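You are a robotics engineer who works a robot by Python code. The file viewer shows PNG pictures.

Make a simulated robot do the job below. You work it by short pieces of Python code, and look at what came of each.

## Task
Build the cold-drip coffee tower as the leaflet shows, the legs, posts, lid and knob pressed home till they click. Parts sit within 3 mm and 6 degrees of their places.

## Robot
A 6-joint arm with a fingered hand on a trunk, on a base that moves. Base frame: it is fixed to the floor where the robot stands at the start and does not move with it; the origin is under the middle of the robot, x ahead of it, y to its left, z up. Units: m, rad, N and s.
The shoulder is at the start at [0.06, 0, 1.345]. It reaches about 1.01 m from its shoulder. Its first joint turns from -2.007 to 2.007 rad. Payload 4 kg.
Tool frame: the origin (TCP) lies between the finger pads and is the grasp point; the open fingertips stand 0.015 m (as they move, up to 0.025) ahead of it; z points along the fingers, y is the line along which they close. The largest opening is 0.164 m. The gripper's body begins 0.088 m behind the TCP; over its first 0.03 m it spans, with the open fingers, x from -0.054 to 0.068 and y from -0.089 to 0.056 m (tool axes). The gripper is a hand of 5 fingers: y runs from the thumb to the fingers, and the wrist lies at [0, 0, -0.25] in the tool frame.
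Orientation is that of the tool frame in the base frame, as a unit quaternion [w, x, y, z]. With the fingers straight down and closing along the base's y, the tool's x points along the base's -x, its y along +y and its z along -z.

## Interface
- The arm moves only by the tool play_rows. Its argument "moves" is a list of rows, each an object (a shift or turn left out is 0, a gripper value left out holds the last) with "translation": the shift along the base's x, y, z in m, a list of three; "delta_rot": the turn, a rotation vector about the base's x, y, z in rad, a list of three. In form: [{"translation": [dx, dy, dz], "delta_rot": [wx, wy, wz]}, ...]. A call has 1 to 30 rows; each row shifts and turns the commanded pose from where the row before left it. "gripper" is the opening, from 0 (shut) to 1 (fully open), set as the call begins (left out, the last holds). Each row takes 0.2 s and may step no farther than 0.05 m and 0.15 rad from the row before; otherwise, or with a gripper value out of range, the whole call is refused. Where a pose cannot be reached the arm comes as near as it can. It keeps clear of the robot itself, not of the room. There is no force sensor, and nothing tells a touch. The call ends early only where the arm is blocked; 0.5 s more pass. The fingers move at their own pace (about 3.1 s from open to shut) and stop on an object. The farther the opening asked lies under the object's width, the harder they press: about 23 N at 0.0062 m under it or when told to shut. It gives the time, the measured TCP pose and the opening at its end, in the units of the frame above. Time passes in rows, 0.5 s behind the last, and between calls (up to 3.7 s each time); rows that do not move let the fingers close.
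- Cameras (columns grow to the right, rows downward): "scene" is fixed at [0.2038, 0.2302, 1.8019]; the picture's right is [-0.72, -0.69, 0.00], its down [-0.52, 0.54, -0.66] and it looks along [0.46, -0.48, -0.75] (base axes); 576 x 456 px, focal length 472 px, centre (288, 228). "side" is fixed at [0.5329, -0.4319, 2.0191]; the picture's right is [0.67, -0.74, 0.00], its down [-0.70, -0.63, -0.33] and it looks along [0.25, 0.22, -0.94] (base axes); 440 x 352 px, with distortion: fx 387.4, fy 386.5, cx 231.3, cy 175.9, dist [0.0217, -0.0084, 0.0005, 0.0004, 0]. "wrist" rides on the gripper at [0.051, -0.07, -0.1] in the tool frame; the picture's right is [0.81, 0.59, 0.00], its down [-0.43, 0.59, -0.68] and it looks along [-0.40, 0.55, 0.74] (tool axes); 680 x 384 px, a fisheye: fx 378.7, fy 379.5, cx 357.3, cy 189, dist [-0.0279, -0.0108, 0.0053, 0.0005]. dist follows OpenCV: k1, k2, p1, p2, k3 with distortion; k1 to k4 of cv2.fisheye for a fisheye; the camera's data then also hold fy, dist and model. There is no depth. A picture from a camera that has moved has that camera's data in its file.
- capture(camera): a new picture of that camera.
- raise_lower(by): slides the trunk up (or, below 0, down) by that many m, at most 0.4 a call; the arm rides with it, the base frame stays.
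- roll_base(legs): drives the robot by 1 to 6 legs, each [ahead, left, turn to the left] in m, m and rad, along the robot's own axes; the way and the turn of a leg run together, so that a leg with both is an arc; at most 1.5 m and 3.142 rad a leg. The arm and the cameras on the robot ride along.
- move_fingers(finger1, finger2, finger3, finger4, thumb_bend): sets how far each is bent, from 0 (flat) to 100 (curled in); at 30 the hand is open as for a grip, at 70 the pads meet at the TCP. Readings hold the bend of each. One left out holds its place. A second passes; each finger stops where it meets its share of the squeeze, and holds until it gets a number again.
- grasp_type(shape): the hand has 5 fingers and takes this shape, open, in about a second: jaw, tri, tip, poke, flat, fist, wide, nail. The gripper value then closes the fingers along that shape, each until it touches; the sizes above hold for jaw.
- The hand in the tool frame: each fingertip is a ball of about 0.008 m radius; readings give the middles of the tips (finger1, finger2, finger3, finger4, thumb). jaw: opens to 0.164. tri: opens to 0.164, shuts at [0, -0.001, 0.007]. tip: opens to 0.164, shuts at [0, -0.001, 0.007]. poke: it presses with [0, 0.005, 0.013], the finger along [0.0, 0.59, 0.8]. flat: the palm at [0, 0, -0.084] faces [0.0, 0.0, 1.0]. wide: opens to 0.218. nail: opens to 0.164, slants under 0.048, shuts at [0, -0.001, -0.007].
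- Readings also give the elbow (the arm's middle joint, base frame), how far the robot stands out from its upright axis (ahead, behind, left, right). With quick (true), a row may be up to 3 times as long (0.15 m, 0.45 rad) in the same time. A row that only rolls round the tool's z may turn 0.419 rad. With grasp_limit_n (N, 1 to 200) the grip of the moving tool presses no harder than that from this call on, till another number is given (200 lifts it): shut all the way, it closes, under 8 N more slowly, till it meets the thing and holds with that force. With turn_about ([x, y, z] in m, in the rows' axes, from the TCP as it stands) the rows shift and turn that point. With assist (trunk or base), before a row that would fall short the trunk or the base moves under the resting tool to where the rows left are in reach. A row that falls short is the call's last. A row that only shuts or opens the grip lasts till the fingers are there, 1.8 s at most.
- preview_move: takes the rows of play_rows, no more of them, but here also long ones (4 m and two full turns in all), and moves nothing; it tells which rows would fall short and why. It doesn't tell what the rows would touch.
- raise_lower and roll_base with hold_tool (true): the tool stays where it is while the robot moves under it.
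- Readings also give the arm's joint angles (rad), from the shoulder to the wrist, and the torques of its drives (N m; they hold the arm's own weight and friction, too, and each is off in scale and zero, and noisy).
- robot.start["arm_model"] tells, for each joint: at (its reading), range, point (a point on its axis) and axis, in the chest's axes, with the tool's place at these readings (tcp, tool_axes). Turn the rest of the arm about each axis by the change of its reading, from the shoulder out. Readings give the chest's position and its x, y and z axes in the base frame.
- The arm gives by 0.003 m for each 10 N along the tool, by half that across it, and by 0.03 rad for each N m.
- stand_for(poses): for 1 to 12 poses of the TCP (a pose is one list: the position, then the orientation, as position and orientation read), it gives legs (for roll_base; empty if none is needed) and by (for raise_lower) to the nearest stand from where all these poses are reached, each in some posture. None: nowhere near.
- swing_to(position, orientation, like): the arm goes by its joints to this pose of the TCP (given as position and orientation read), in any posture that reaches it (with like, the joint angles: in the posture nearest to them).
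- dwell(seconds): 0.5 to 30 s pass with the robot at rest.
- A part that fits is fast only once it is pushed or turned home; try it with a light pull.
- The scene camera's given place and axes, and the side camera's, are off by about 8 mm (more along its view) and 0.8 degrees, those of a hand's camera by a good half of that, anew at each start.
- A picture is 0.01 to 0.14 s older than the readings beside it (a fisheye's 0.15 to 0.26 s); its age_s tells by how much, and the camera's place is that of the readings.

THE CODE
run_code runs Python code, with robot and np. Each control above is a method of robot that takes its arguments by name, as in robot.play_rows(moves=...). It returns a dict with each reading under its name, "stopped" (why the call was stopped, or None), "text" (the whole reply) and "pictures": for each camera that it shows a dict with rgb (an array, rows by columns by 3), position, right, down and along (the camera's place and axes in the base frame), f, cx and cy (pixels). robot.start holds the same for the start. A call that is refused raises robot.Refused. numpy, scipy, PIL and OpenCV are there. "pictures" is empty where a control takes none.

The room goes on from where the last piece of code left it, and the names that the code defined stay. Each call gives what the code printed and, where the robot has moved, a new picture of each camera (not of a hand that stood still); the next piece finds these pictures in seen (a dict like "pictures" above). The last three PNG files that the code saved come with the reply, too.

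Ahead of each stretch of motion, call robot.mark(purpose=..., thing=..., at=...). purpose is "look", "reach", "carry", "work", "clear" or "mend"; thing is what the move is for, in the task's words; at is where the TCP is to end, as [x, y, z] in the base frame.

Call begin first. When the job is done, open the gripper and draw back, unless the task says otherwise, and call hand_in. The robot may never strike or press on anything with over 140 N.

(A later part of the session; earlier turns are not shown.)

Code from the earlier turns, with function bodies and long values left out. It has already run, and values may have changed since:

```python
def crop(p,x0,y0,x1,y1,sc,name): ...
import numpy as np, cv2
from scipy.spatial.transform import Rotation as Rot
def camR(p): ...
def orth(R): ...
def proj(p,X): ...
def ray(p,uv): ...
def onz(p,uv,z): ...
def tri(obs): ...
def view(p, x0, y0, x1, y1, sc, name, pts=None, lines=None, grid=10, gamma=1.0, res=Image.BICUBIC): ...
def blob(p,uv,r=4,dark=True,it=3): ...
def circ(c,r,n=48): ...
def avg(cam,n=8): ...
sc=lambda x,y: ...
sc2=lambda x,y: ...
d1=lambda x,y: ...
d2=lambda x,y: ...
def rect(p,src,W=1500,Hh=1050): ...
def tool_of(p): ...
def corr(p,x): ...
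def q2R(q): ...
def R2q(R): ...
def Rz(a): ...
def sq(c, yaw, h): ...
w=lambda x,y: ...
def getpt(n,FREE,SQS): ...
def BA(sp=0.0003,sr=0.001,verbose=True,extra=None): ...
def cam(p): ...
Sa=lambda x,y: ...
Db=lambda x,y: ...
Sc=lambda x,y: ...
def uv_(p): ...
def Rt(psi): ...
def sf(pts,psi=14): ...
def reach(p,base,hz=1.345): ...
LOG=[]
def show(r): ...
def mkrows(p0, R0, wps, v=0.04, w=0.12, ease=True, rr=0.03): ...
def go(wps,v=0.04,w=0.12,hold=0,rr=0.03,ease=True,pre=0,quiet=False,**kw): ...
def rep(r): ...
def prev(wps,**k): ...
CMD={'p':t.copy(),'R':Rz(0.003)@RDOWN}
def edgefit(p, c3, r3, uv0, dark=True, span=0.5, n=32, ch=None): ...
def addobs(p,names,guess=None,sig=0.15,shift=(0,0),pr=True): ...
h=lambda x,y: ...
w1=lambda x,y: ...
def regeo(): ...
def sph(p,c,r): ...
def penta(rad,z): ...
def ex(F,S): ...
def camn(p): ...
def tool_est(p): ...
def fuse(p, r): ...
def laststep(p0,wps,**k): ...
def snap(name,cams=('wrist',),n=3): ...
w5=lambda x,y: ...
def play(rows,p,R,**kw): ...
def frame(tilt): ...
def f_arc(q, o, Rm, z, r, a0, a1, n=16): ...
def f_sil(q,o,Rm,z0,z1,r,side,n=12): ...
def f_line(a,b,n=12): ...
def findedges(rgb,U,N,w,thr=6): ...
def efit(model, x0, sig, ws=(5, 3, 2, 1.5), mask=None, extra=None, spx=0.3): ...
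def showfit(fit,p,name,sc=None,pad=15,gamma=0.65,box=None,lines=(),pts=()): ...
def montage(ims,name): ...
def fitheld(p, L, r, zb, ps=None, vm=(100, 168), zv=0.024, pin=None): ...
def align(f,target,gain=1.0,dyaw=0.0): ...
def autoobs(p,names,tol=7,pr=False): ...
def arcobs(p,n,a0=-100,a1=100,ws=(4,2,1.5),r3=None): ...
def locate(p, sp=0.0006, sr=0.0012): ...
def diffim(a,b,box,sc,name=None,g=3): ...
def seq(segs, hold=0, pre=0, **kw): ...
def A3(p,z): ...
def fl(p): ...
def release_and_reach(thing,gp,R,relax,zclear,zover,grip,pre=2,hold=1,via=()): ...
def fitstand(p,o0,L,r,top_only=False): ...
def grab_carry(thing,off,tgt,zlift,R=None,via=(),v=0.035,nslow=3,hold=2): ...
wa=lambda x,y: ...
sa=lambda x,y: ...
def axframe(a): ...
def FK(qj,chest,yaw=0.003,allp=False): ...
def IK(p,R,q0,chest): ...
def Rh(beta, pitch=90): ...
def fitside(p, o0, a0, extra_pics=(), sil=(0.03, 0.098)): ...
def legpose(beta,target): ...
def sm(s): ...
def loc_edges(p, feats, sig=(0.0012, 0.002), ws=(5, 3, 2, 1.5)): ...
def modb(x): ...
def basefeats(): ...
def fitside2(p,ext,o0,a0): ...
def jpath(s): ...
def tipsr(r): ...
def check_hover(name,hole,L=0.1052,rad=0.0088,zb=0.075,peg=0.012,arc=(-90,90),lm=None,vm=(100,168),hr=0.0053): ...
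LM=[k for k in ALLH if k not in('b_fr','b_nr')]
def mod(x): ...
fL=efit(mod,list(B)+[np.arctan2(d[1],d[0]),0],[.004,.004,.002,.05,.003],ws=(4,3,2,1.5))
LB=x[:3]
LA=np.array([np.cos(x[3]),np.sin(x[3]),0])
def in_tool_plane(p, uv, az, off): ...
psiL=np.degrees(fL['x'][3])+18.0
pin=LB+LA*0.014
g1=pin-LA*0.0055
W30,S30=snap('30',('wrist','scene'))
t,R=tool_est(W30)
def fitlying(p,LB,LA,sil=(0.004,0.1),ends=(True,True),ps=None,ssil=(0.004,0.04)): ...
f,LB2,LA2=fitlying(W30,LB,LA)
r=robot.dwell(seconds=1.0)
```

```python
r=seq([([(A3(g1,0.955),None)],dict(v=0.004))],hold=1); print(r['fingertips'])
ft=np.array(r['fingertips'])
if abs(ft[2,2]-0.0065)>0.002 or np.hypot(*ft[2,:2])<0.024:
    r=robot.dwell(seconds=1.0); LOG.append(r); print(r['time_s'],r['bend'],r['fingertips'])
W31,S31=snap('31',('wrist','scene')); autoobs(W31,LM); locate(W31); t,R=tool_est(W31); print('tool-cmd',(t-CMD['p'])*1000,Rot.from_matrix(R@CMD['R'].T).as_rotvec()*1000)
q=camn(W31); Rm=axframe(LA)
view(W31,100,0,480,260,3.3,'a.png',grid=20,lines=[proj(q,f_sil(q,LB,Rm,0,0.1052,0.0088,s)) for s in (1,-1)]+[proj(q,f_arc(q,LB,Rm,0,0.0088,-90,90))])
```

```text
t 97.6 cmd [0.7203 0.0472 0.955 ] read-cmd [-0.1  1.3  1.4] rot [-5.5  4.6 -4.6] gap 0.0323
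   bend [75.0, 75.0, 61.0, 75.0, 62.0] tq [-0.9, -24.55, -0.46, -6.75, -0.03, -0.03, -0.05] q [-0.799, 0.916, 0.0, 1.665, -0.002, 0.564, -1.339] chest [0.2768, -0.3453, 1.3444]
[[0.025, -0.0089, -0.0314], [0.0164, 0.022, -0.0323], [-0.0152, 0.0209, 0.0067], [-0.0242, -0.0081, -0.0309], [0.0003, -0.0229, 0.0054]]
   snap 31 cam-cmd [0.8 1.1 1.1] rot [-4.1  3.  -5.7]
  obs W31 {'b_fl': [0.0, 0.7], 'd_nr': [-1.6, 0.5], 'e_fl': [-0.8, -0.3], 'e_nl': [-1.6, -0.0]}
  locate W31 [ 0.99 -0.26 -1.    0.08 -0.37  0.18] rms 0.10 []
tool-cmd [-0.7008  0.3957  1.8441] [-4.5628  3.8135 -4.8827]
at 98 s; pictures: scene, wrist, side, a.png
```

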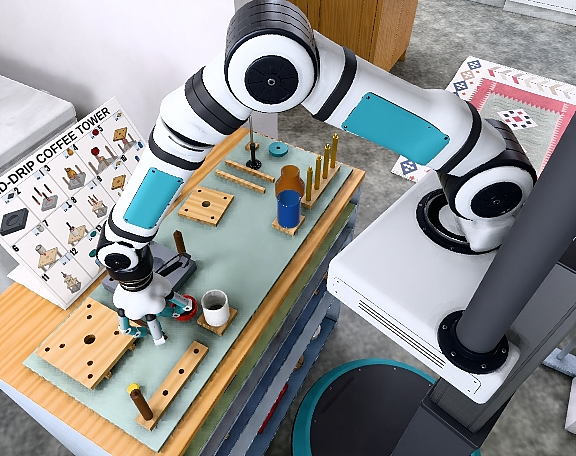

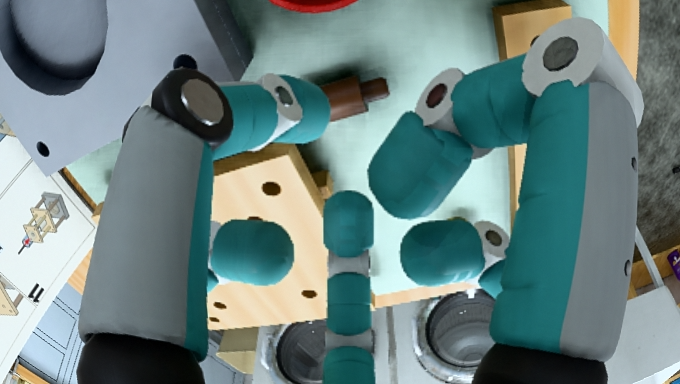

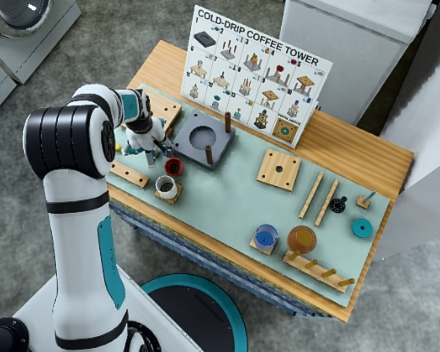

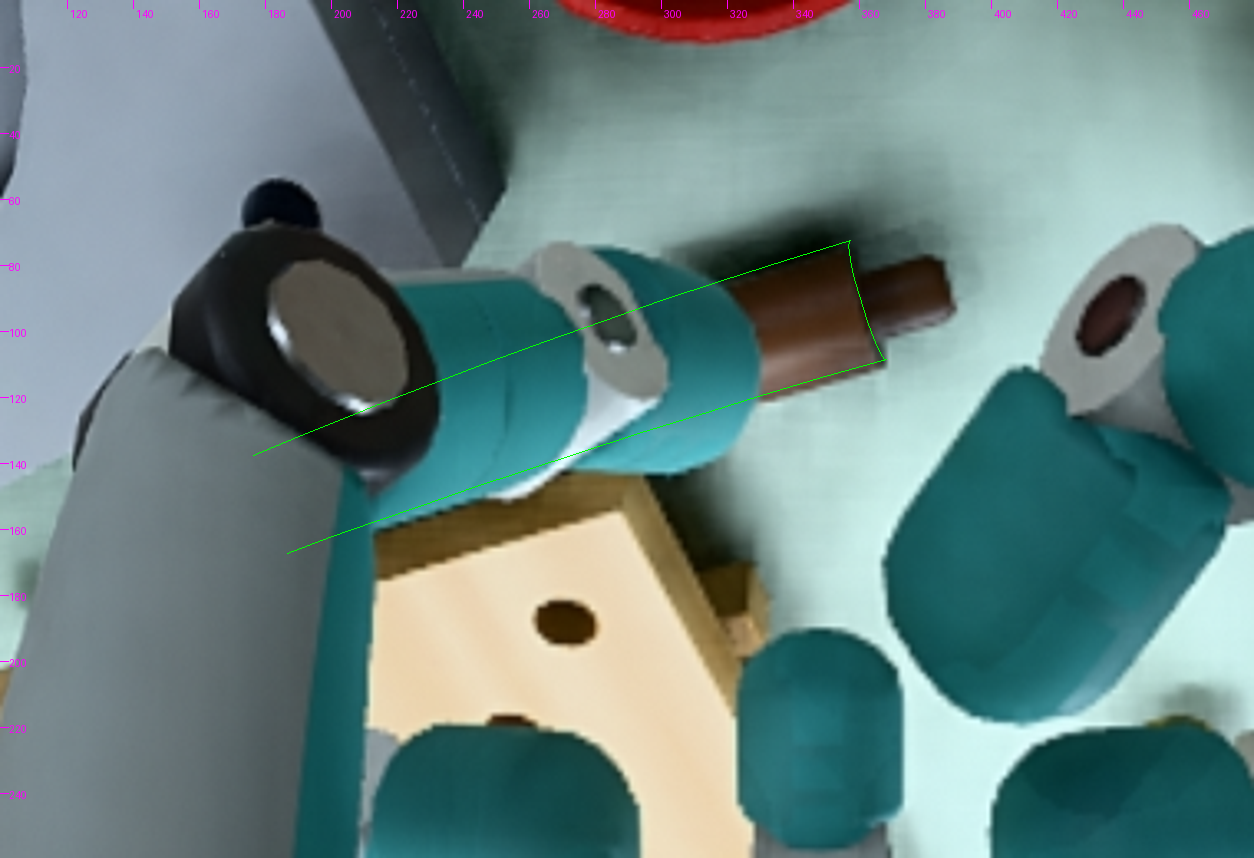

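```python
p=A3(g1,0.9080)+[0.0007,-0.0010,0]
r=seq([([(p,None)],dict(v=0.009))],hold=2); print(r['fingertips'])
W32=snap('32'); autoobs(W32,LM); locate(W32); t,R=tool_est(W32); print('tool-cmd',(t-CMD['p'])*1000, 'leg in tool',R.T@(pin-t))
q=camn(W32); view(W32,150,20,500,300,3.3,'a.png',grid=20,lines=[proj(q,f_sil(q,LB,Rm,0,0.1052,0.0088,s)) for s in (1,-1)]+[proj(q,f_arc(q,LB,Rm,0,0.0088,-90,90))])
assert abs(r['position'][2]-CMD['p'][2])<0.004
r=robot.move_fingers(finger3=66.5,thumb_bend=66.5); print(r['time_s'],r['bend'],r['fingertips'])
r=robot.dwell(seconds=0.5); LOG.append(r); rep(r); print(r['fingertips'])
W33=snap('33'); view(W33,150,20,500,300,3.3,'b.png',grid=20,lines=[proj(q,f_sil(q,LB,Rm,0,0.1052,0.0088,s)) for s in (1,-1)]+[proj(q,f_arc(q,LB,Rm,0,0.0088,-90,90))])
```

```text
t 99.7 cmd [0.721  0.0462 0.908 ] read-cmd [-0.1  1.3  0.4] rot [-3.6  5.2 -4.6] gap 0.0323
   bend [75.0, 75.0, 61.0, 75.0, 62.0] tq [-0.79, -24.85, -0.39, -5.97, -0.05, 0.15, -0.07] q [-0.798, 1.025, 0.0, 1.613, 0.0, 0.506, -1.34] chest [0.2767, -0.3454, 1.3444]
[[0.025, -0.0089, -0.0314], [0.0164, 0.022, -0.0323], [-0.0163, 0.0211, 0.0069], [-0.0242, -0.0081, -0.0309], [0.0003, -0.0229, 0.0054]]
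   snap 32 cam-cmd [-1.5  0.5  0.5] rot [-1.7  3.3 -5.7]
  obs W32 {'e_nr': [0.3, 0.4], 'e_nl': [0.0, 0.6]}
  locate W32 [-0.13 -0.13  0.06 -0.61 -0.07  0.33] rms 0.10 []
tool-cmd [-0.6632  0.7879  0.2846] leg in tool [-0.0054 -0.0015  0.0097]
101.0 [75.0, 75.0, 66.0, 75.0, 66.0] [[0.025, -0.0089, -0.0314], [0.0164, 0.022, -0.0323], [-0.009, 0.0142, 0.008], [-0.0242, -0.0081, -0.0309], [0.0004, -0.0141, 0.0035]]
t 101.5 cmd [0.721  0.0462 0.908 ] read-cmd [-0.3  0.7  1.6] rot [-3.6  5.2 -4.6] gap 0.0249
   bend [75.0, 75.0, 63.0, 75.0, 67.0] tq [-1.23, -23.43, -0.31, -6.3, 0.19, -0.14, -0.08] q [-0.798, 1.023, 0.0, 1.614, 0.0, 0.508, -1.342] chest [0.2764, -0.3459, 1.3445]
[[0.025, -0.0089, -0.0314], [0.0164, 0.022, -0.0323], [-0.0117, 0.018, 0.0082], [-0.0242, -0.0081, -0.0309], [-0.0006, -0.0069, -0.0016]]
   snap 33 cam-cmd [-1.3 -0.2  1.6] rot [-3.9  1.4 -6.3]
at 101 s; pictures: scene, wrist, side, a.png, b.png
```

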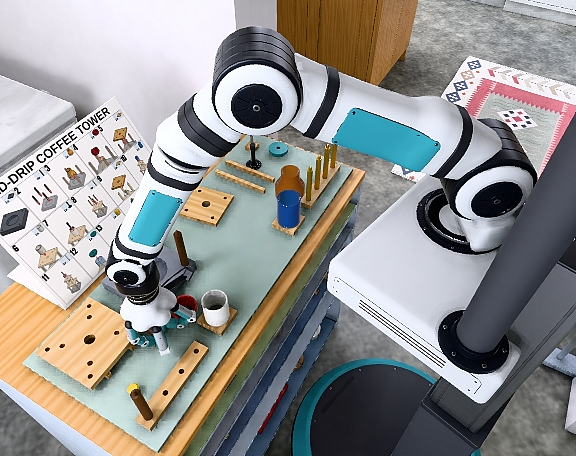

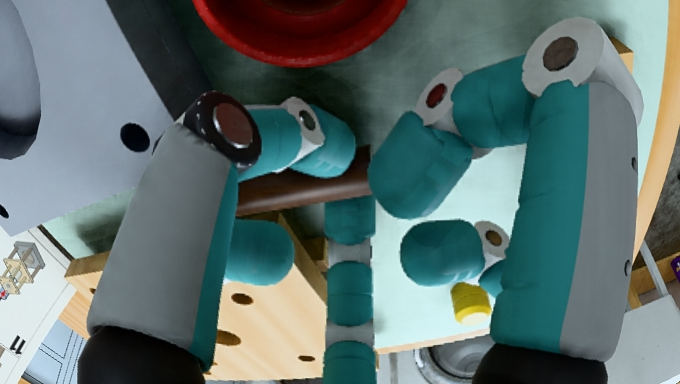

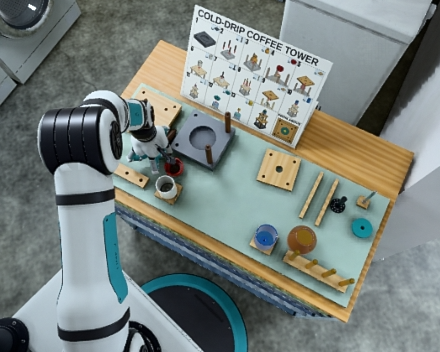

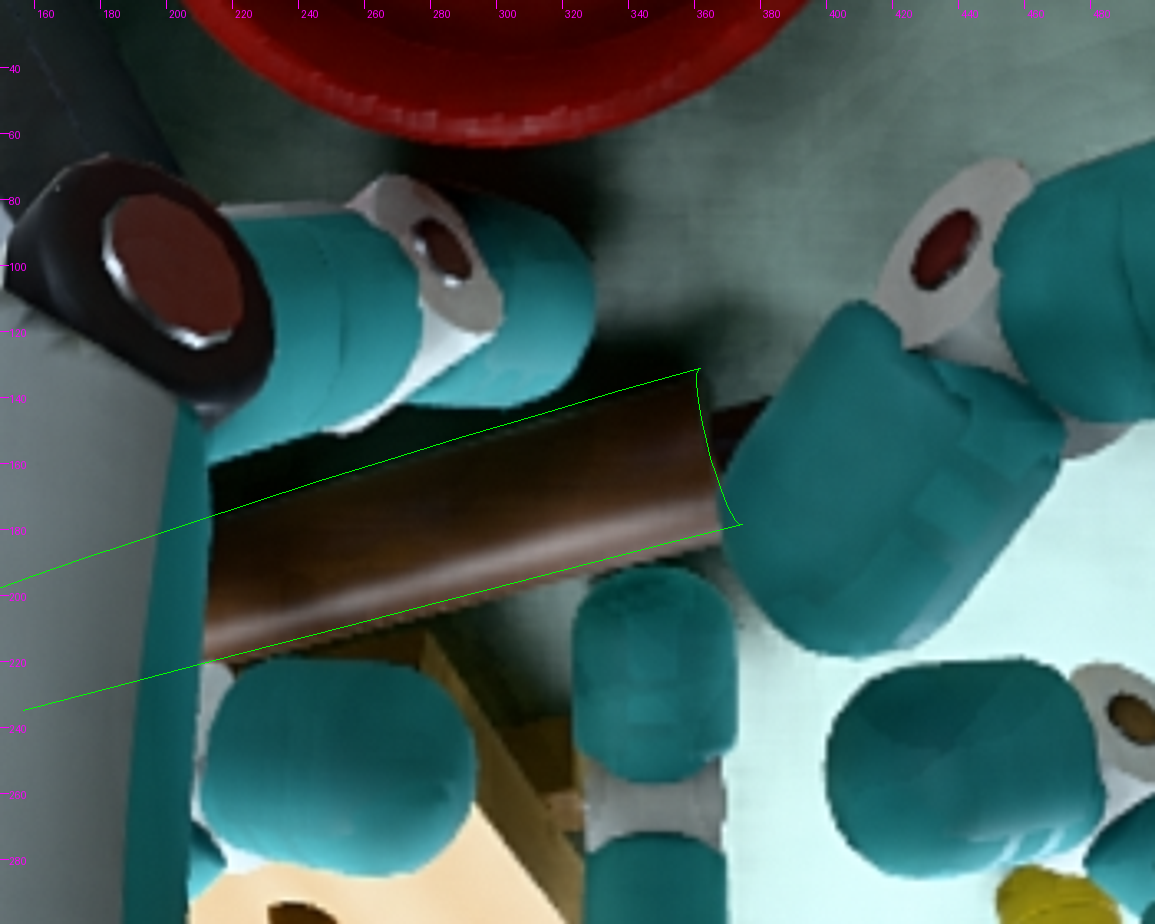

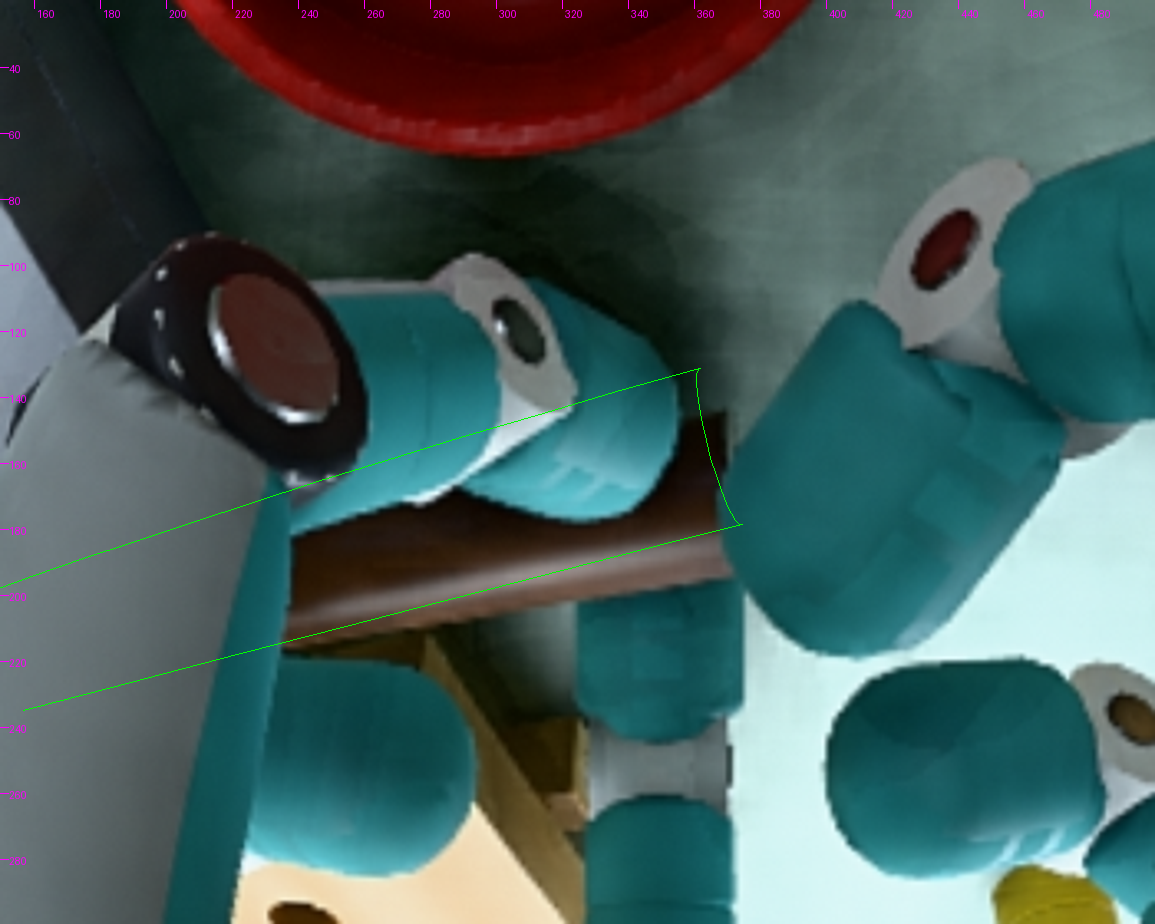

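```python
p=CMD['p']+[0,0,0.004]-LA*0.003
r=seq([([(p,None)],dict(v=0.006,ease=False)),([(p-LA*0.052,None)],dict(v=0.01))],hold=1,grasp_limit_n=6); print(r['fingertips'],r['shape'])
W34,S34=snap('34',('wrist','scene'))
view(S34,110,280,230,400,8,'a.png',gamma=0.7)
```

```text
t 103.6 cmd [0.6678 0.032  0.912 ] read-cmd [0.2 1.5 1.1] rot [-5.5  4.6 -4.6] gap 0.0258
   bend [75.0, 75.0, 63.0, 75.0, 66.0] tq [-0.25, -23.41, -0.48, -5.25, 0.07, 0.16, -0.13] q [-0.853, 0.944, 0.0, 1.789, -0.002, 0.412, -1.285] chest [0.2765, -0.3454, 1.3444]
[[0.025, -0.0089, -0.0314], [0.0164, 0.022, -0.0323], [-0.0132, 0.0188, 0.008], [-0.0242, -0.0081, -0.0309], [0.0002, -0.0113, -0.0005]] fingers
   snap 34 cam-cmd [0.6 0.7 2. ] rot [-3.5  1.9 -4.3]
at 104 s; pictures: scene, wrist, side, a.png
```

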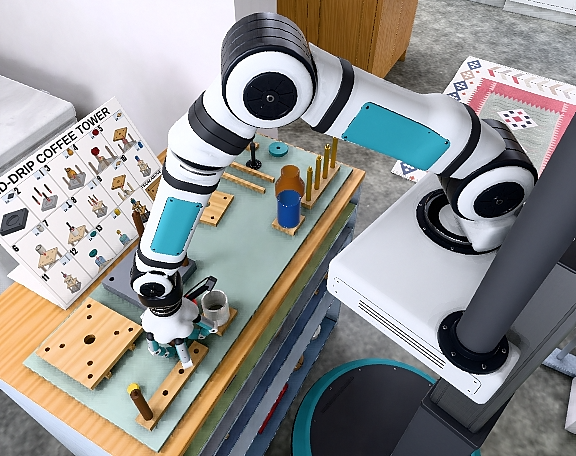

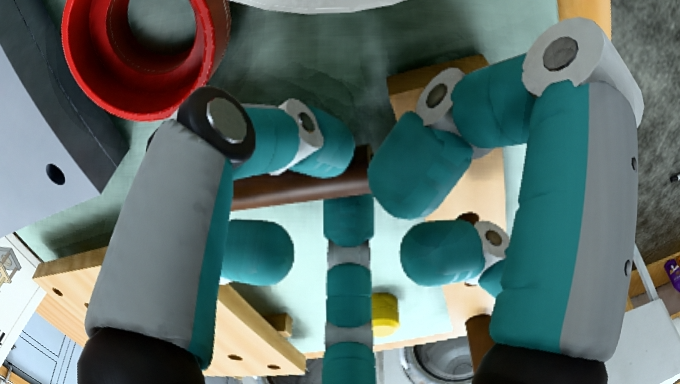

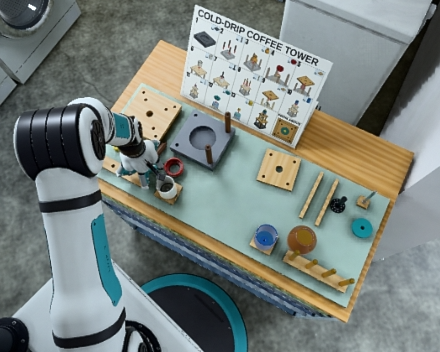

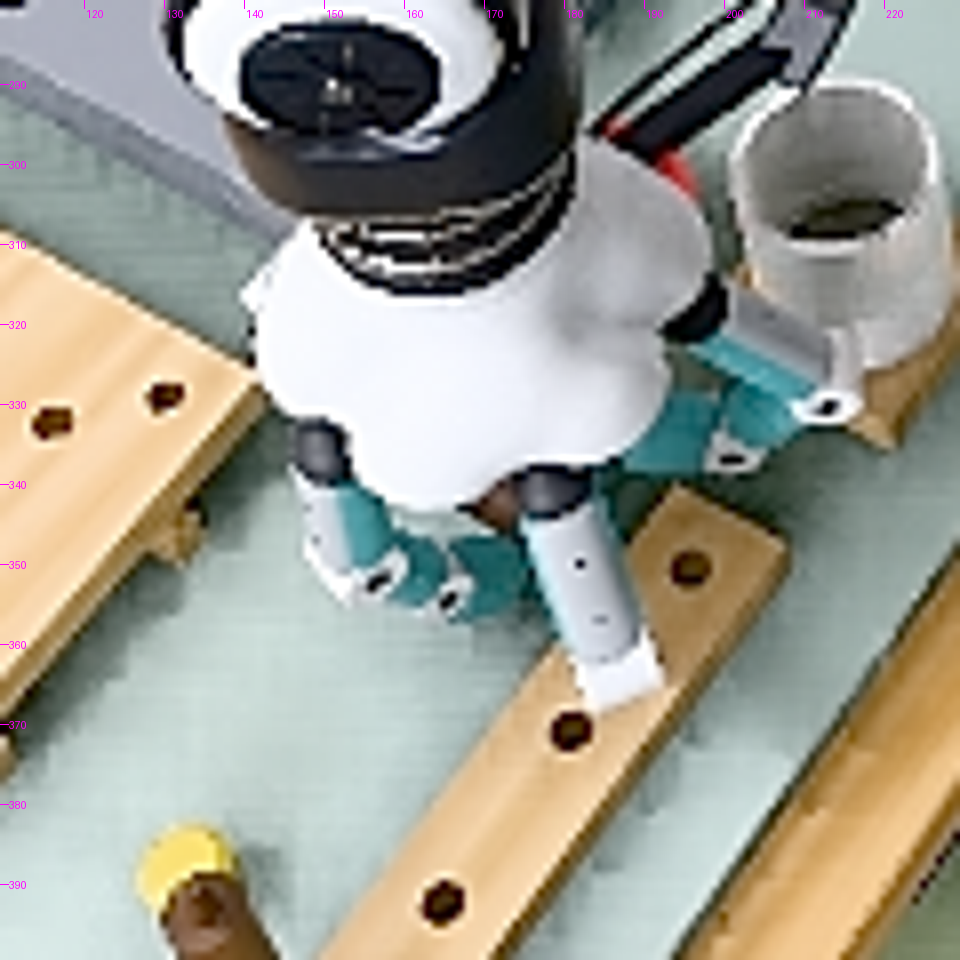

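```python
D34=snap('34',('side',)); autoobs(W34,LM); locate(W34); t,R=tool_est(W34); q=camn(W34); print('tool-cmd',(t-CMD['p'])*1000)
o0=t+R@np.array([0.006,0.0055,0.0065]); a0=np.radians(9)
def mod(x):
    Rm=axframe(np.array([np.cos(x[3]),np.sin(x[3]),x[4]])); o=x[:3]
    return [(W34,q,f_sil(q,o,Rm,0.03,0.05,0.0088,s,20)) for s in (1,-1)]+[(W34,q,f_sil(q,o,Rm,0.004,0.03,0.0088,1,14)),(W34,q,f_sil(q,o,Rm,0.004,0.03,0.0088,-1,14),0.3)]
f=efit(mod,list(o0)+[a0,-0.03],[.0015,.002,.0015,.1,.03],ws=(7,5,3,2)); x=f['x']; print(x,uv_(x[:3]),np.degrees(x[3:]),f['rms'],f['mean'],f['sd'])
ax=np.array([np.cos(x[3]),np.sin(x[3]),x[4]]); print('top',uv_(x[:3]+ax*0.1052))
qd=cam(D34)
montage([showfit(f,W34,None,sc=4,box=(200,110,400,230)),view(D34,140,130,190,185,11,None,gamma=0.6,lines=[proj(qd,f_sil(qd,x[:3],axframe(ax),0,0.1052,0.0088,s)) for s in (1,-1)])],'a.png')
```

```text
obs W34 {'b_nl': [-2.7, 1.7], 'd_fr': [-0.8, 1.3], 'd_nl': [-1.2, 1.4], 'e_nl': [-1.2, 1.3]}
  locate W34 [ 0.88 -0.57  0.78 -0.47  0.31 -0.87] rms 0.15 []
tool-cmd [-0.4695  1.1694  0.549 ]
[ 0.6595  0.0382  0.9027 -0.0505  0.1603] [ 0.6491 -0.1224  0.9027] [-2.8909  9.1874] 0.2377152918967857 [0.53, 0.0, -0.63, 0.13] [0.0015 0.001  0.0012 0.0264 0.031 ]
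top [ 0.7498 -0.153   0.9196]
at 104 s; pictures: a.png
```

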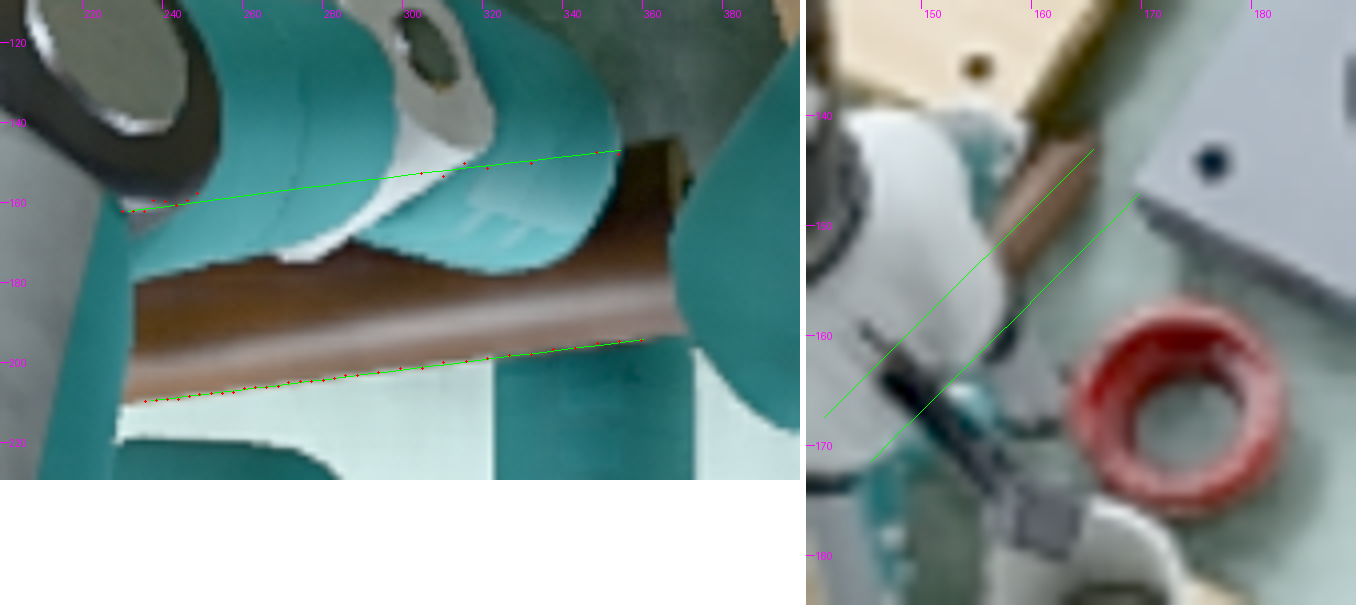

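```python
def mod(x):
    Rm=axframe(np.array([np.cos(x[3]),np.sin(x[3]),x[4]])); o=x[:3]
    return [(W34,q,f_sil(q,o,Rm,0.004,0.052,0.0088,SG,30)),(W34,q,f_sil(q,o,Rm,0.0005,0.004,0.0088,-SG,5),0.5)]+[(D34,qd,f_sil(qd,o,Rm,0.065,0.1,0.0088,s,10),0.7) for s in (1,-1)]
Rm=axframe(np.array([1,0.15,0])); SG=1 if proj(q,f_sil(q,o0,Rm,0,0.02,0.0088,1))[0,1]>proj(q,f_sil(q,o0,Rm,0,0.02,0.0088,-1))[0,1] else -1
f=efit(mod,[0.6595,0.0372,0.9045,np.radians(9),-0.05],[.001,.002,.0015,.1,.08],ws=(7,5,3,2)); x=f['x']; print(x,uv_(x[:3]),np.degrees(x[3:]),f['rms'],f['mean'],f['sd'])
ax=np.array([np.cos(x[3]),np.sin(x[3]),x[4]]); print('top',uv_(x[:3]+ax*0.1052)); held2=(x[:3].copy(),ax.copy())
montage([showfit(f,W34,None,sc=4,box=(200,110,400,230)),showfit(f,D34,None,sc=11,box=(140,130,190,185))],'a.png')
```

```text
[ 0.6596  0.0356  0.9054  0.1304 -0.0304] [ 0.6486 -0.125   0.9054] [ 7.47   -1.7431] 0.2442430792167216 [-0.0, 0.03, 0.15, -0.15] [0.001  0.0007 0.0008 0.0132 0.015 ]
top [ 0.7531 -0.1369  0.9022]
at 104 s; pictures: a.png
```

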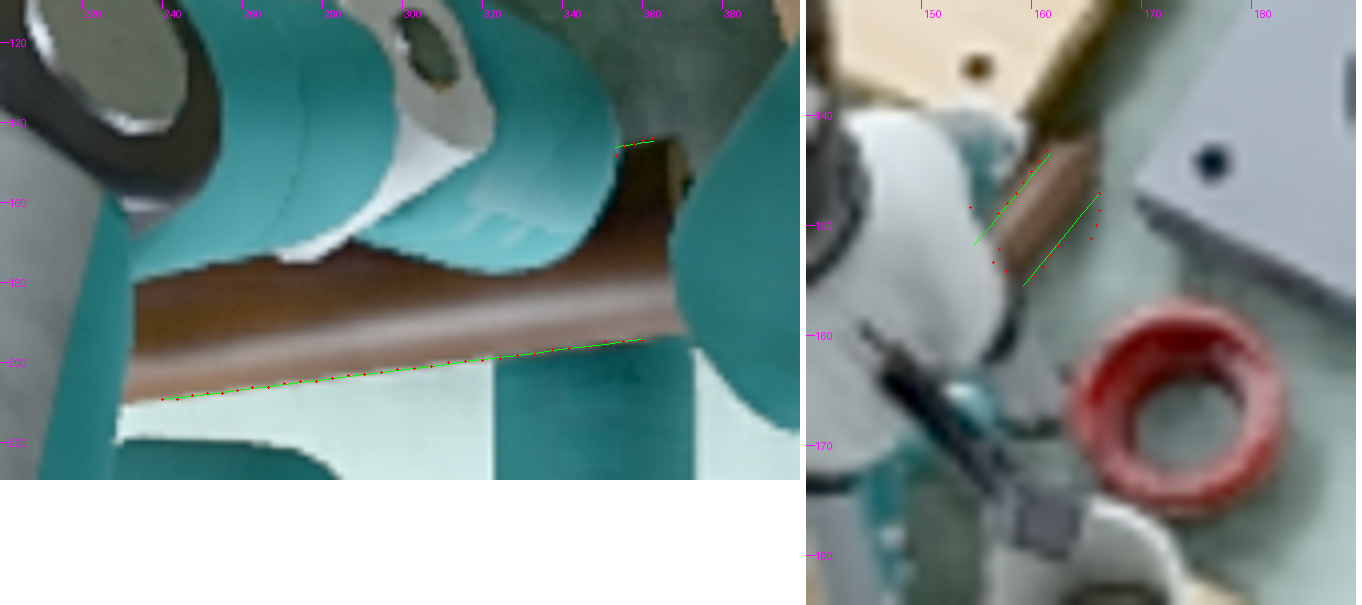

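```python
r=seq([([(CMD['p']+[0,0,0.032],None)],dict(v=0.008))],hold=2); print(r['fingertips'])
W35,S35,D35=snap('35',('wrist','scene','side')); autoobs(W35,LM); locate(W35)
def fitfoot(W,D,x0,dr=(0.065,0.1)):
    q=camn(W); qd=cam(D)
    def mod(x):
        Rm=axframe(np.array([np.cos(x[3]),np.sin(x[3]),x[4]])); o=x[:3]
        return [(W,q,f_sil(q,o,Rm,0.004,0.052,0.0088,SG,30)),(W,q,f_sil(q,o,Rm,0.0005,0.004,0.0088,-SG,5),0.5)]+[(D,qd,f_sil(qd,o,Rm,dr[0],dr[1],0.0088,s,10),0.7) for s in (1,-1)]
    f=efit(mod,x0,[.001,.002,.0015,.03,.2],ws=(12,7,5,3,2)); x=f['x']; ax=np.array([np.cos(x[3]),np.sin(x[3]),x[4]]); ax/=np.linalg.norm(ax)
    print('foot',x[:3],uv_(x[:3]),'yaw,pitch',np.degrees([x[3],np.arctan(x[4])]),'top',uv_(x[:3]+ax*0.1052),f['rms']); return f,x[:3],ax
f,o,ax=fitfoot(W35,D35,[0.6596,0.0356,0.9374,0.13,-0.05])
montage([view(p,200,110,400,260,3.3,None,gamma=0.7,grid=20) for p in (W34,W35)],'a.png')
montage([showfit(f,D35,None,sc=11,box=(135,125,185,180)),view(S35,115,280,205,370,7,None,gamma=0.7)],'b.png')
```

```text
t 105.3 cmd [0.6678 0.032  0.944 ] read-cmd [0.3 2.7 0.1] rot [-5.5  4.6 -4.6] gap 0.0259
   bend [75.0, 75.0, 63.0, 75.0, 66.0] tq [-0.83, -22.47, -0.36, -5.65, 0.02, 0.1, -0.09] q [-0.855, 0.867, 0.0, 1.822, -0.002, 0.454, -1.283] chest [0.2765, -0.3454, 1.3444]
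[[0.025, -0.0089, -0.0314], [0.0164, 0.022, -0.0323], [-0.012, 0.0169, 0.0085], [-0.0242, -0.0081, -0.0309], [-0.0004, -0.0118, 0.0002]]
   snap 35 cam-cmd [-0.7  1.7  1.9] rot [-3.5  2.9 -6.2]
  obs W35 {'b_nl': [-2.0, 0.6], 'd_fr': [-0.9, 0.3], 'd_nl': [-1.5, 0.5], 'e_nl': [-1.5, 0.3]}
  locate W35 [ 1.07 -0.18  0.21 -0.39 -0.04 -0.02] rms 0.11 []
foot [0.6597 0.0331 0.9414] [ 0.6481 -0.1275  0.9414] yaw,pitch [ 8.2978 -4.5813] top [ 0.7524 -0.1379  0.933 ] 0.4209845416522227
at 105 s; pictures: scene, wrist, side, a.png, b.png
```

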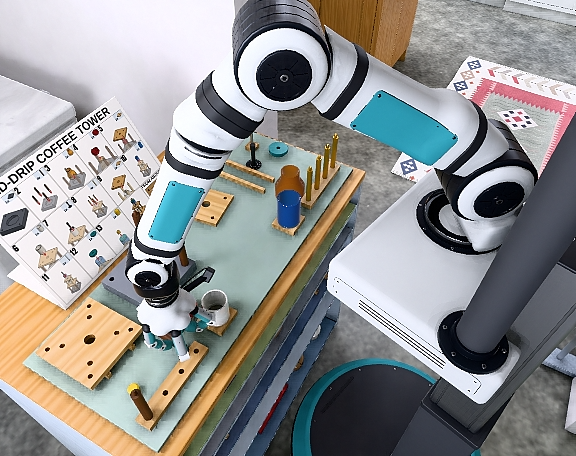

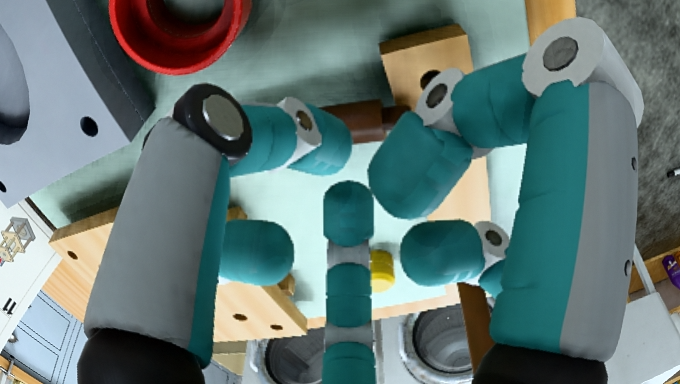

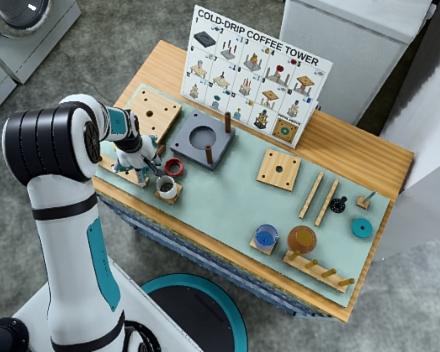

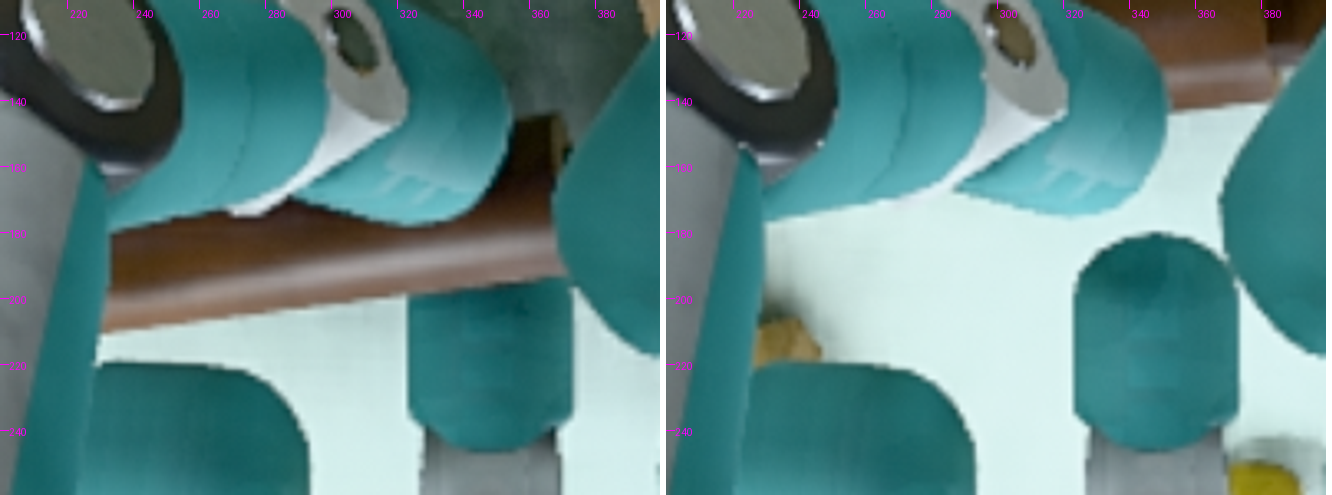

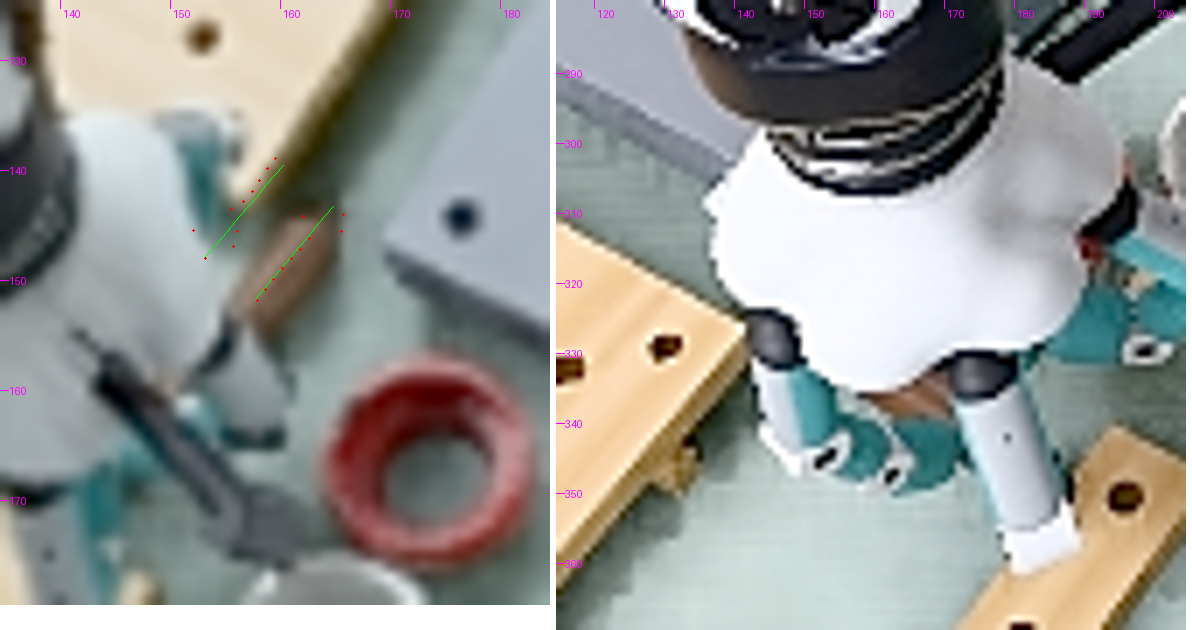

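```python
LB=np.array([0.654,0.0365,0.8995]); LA=np.array([np.cos(0.1),np.sin(0.1),0])
g2=LB+LA*0.066
robot.mark(purpose='mend',thing='fallen third leg',at=fl(A3(g2,0.907)))
r=robot.move_fingers(finger1=55,finger2=55,finger3=61.5,thumb_bend=61.5); print(r['time_s'],r['bend'],r['fingertips'])
r=seq([([(A3(g2,0.955),Rt(24))],dict(v=0.006))],hold=2); print(r['fingertips'])
ft=np.array(r['fingertips'])
for k in range(3):
    if np.abs(ft[[0,1,2,4],2]-0.0065).max()>0.002 or np.hypot(*ft[0,:2])<0.036 or np.hypot(*ft[1,:2])<0.036:
        r=robot.dwell(seconds=0.7); LOG.append(r); print(r['time_s'],r['bend'],r['fingertips']); ft=np.array(r['fingertips'])
W36,S36,D36=snap('36',('wrist','scene','side')); autoobs(W36,LM); locate(W36); t,R=tool_est(W36); print('tool-cmd',(t-CMD['p'])*1000)
q=camn(W36); Rm=axframe(LA); qs=cam(S36)
view(W36,130,0,560,260,3,'a.png',grid=20,gamma=0.7,lines=[proj(q,f_sil(q,LB,Rm,0,0.1052,0.0088,s)) for s in (1,-1)]+[proj(q,f_arc(q,LB,Rm,0,0.0088,-90,90))])
view(S36,125,285,215,375,9,'b.png',gamma=0.7,lines=[proj(qs,f_sil(qs,LB,Rm,0,0.1052,0.0088,s)) for s in (1,-1)]+[proj(qs,f_arc(qs,LB,Rm,0,0.0088,-180,180))])
```

```text
106.6 [77.0, 77.0, 61.0, 75.0, 62.0] [[0.021, -0.0065, -0.0298], [0.0131, 0.0183, -0.0284], [-0.015, 0.0215, 0.0086], [-0.0242, -0.0081, -0.0309], [-0.0002, -0.0198, 0.001]]
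t 109.7 cmd [0.7197 0.0431 0.955 ] read-cmd [0.4 1.8 0.4] rot [-3.2  5.5  0.2] gap 0.0143
   bend [76.0, 75.0, 61.0, 75.0, 62.0] tq [-0.74, -24.05, -0.2, -6.73, -0.04, 0.08, -0.09] q [-0.796, 0.911, 0.0, 1.679, 0.002, 0.555, -1.197] chest [0.2767, -0.3454, 1.3444]
[[0.0163, -0.0059, -0.0203], [0.0104, 0.0137, -0.0195], [-0.0164, 0.0218, 0.0073], [-0.0242, -0.0081, -0.0309], [0.0006, -0.0189, -0.0019]]
110.4 [75.0, 74.0, 61.0, 75.0, 61.0] [[0.0178, -0.0064, -0.0179], [0.0102, 0.0151, -0.0168], [-0.0164, 0.0218, 0.0073], [-0.0242, -0.0081, -0.0309], [-0.0007, -0.0183, -0.0018]]
111.1 [73.0, 73.0, 61.0, 75.0, 61.0] [[0.0179, -0.0059, -0.0161], [0.0126, 0.0161, -0.0147], [-0.0164, 0.0218, 0.0073], [-0.0242, -0.0081, -0.0309], [0.0, -0.0193, -0.0016]]
111.8 [72.0, 72.0, 61.0, 75.0, 60.0] [[0.0198, -0.006, -0.0144], [0.0122, 0.0167, -0.0132], [-0.0164, 0.0218, 0.0073], [-0.0242, -0.0081, -0.0309], [0.0001, -0.0213, 0.0017]]
   snap 36 cam-cmd [-1.1  1.7  0.6] rot [-1.2  4.8  1.7]
  obs W36 {'b_fl': [-0.2, 1.7], 'd_fl': [-0.3, 1.1], 'd_nr': [-0.7, 1.8], 'd_nl': [-0.6, 1.2], 'e_fl': [-0.4, 1.0]}
  locate W36 [ 0.37 -0.82 -0.18 -0.51 -0.21 -0.5 ] rms 0.05 []
tool-cmd [-0.8887  1.0954  0.043 ]
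at 112 s; pictures: scene, wrist, side, a.png, b.png
```

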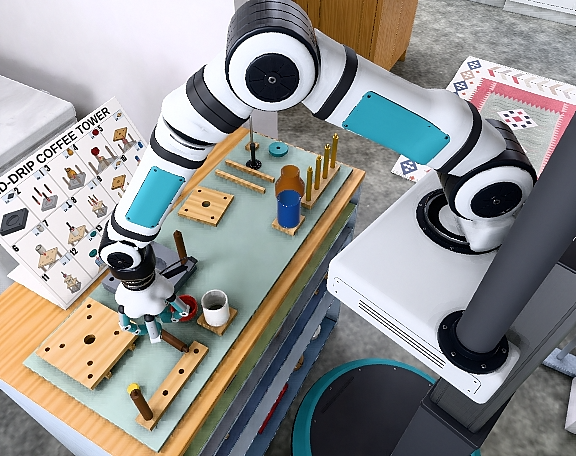

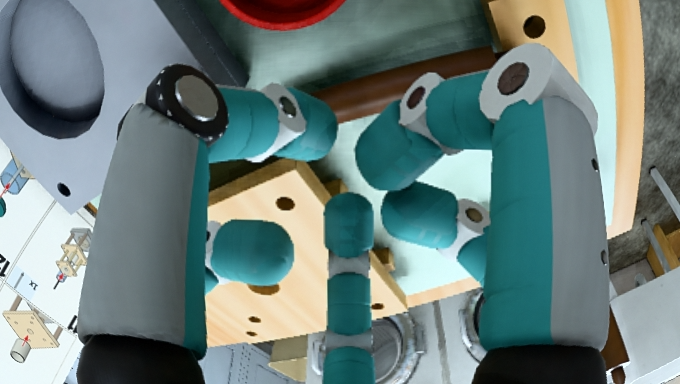

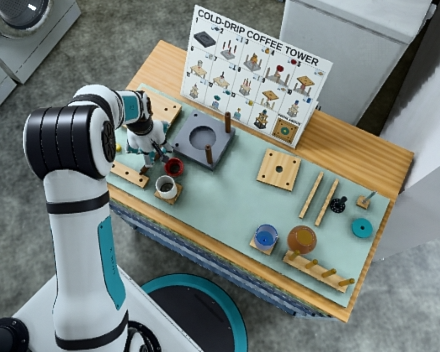

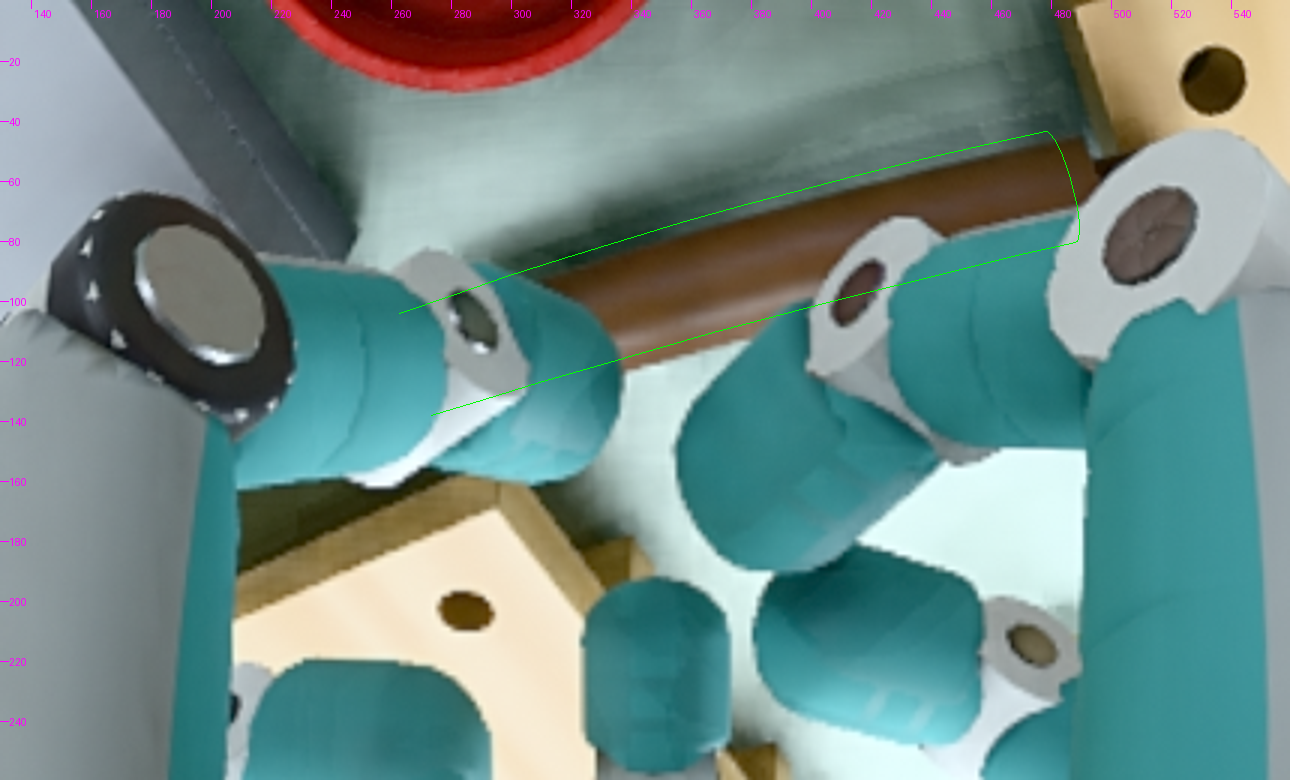

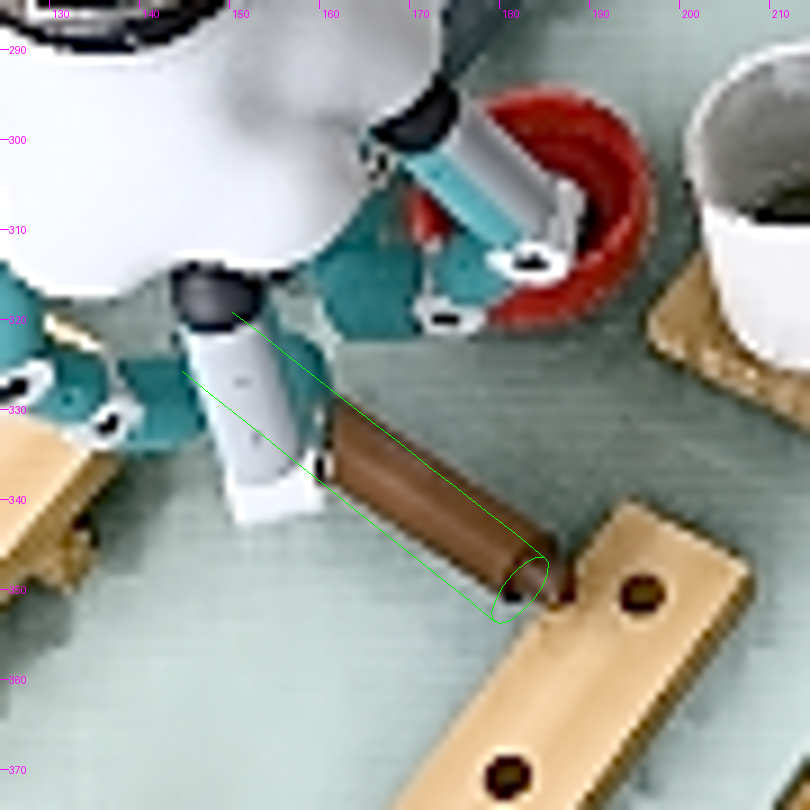

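```python
r=seq([],hold=6,grasp_limit_n=200); print(r['fingertips'])
ft=np.array(r['fingertips'])
for k in range(2):
    if np.abs(ft[[0,1,2,4],2]-0.0065).max()>0.0025 or np.hypot(*ft[0,:2])<0.036 or np.hypot(*ft[1,:2])<0.036:
        r=robot.dwell(seconds=0.7); LOG.append(r); print(r['time_s'],r['bend'],r['fingertips']); ft=np.array(r['fingertips'])
W37,S37,D37=snap('37',('wrist','scene','side')); autoobs(W37,LM); locate(W37); q=camn(W37); q6=camn(W36); qs=cam(S36)
def mod(x):
    Rm=axframe(np.array([np.cos(x[3]),np.sin(x[3]),x[4]])); o=x[:3]
    return [(W36,q6,f_sil(q6,o,Rm,0.002,0.07,0.0088,-SG,30)),(W36,q6,f_sil(q6,o,Rm,0.058,0.074,0.0088,SG,10)),(W36,q6,f_arc(q6,o,Rm,0,0.0088,-SG*60,-SG*88,5))]+[(S36,qs,f_sil(qs,o,Rm,0.003,0.05,0.0088,s,16)) for s in (1,-1)]
f=efit(mod,[0.650,0.036,0.907,0.1,-0.07],[.004,.004,.004,.1,.08],ws=(7,5,3,2)); x=f['x']; ax=np.array([np.cos(x[3]),np.sin(x[3]),x[4]]); ax/=np.linalg.norm(ax); LB=x[:3].copy(); LA=ax
print(LB,uv_(LB),np.degrees(x[3:]),f['rms'],f['mean'],f['sd'],'top',uv_(LB+LA*0.1052)); Rm=axframe(LA)
montage([showfit(f,W36,None,sc=3,box=(280,20,540,150)),showfit(f,S36,None,sc=10,box=(150,315,200,365),lines=[proj(qs,f_arc(qs,LB,Rm,0,0.0088,-180,180))])],'b.png')
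view(W37,130,0,560,260,3,'a.png',grid=20,gamma=0.7,lines=[proj(q,f_sil(q,LB,Rm,0,0.1052,0.0088,s)) for s in (1,-1)]+[proj(q,f_arc(q,LB,Rm,0,0.0088,-90,90))])
```

```text
t 113.5 cmd [0.7197 0.0431 0.955 ] read-cmd [0.4 1.8 0.4] rot [-3.2  5.5  0.2] gap 0.0206
   bend [58.0, 57.0, 61.0, 75.0, 61.0] tq [-0.74, -23.95, -0.16, -6.47, -0.04, 0.07, -0.06] q [-0.796, 0.911, 0.0, 1.679, 0.002, 0.555, -1.197] chest [0.2767, -0.3454, 1.3444]
[[0.0321, -0.0114, 0.0031], [0.0214, 0.0287, 0.0041], [-0.0164, 0.0218, 0.0073], [-0.0242, -0.0081, -0.0309], [0.0007, -0.0264, 0.0062]]
114.2 [55.0, 55.0, 61.0, 75.0, 61.0] [[0.0374, -0.0116, 0.0071], [0.0236, 0.0317, 0.0067], [-0.0164, 0.0218, 0.0073], [-0.0242, -0.0081, -0.0309], [0.0007, -0.0264, 0.0062]]
   snap 37 cam-cmd [-1.   1.7  0.6] rot [-1.2  4.8  1.6]
  obs W37 {'b_fl': [-0.3, 1.7], 'd_fl': [-0.4, 1.1], 'd_nr': [-0.9, 1.8], 'e_fl': [-0.5, 1.0]}
  locate W37 [ 0.43 -0.83 -0.2  -0.53 -0.31 -0.46] rms 0.07 []
[0.6512 0.0337 0.9087] [ 0.64   -0.1248  0.9087] [ 8.0909 -4.6106] 0.0762282569319161 [0.07, -0.1, -0.07, 0.01, -0.05] [0.0001 0.0001 0.0003 0.0042 0.0081] top [ 0.7443 -0.1356  0.9003]
at 114 s; pictures: scene, wrist, side, b.png, a.png
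```

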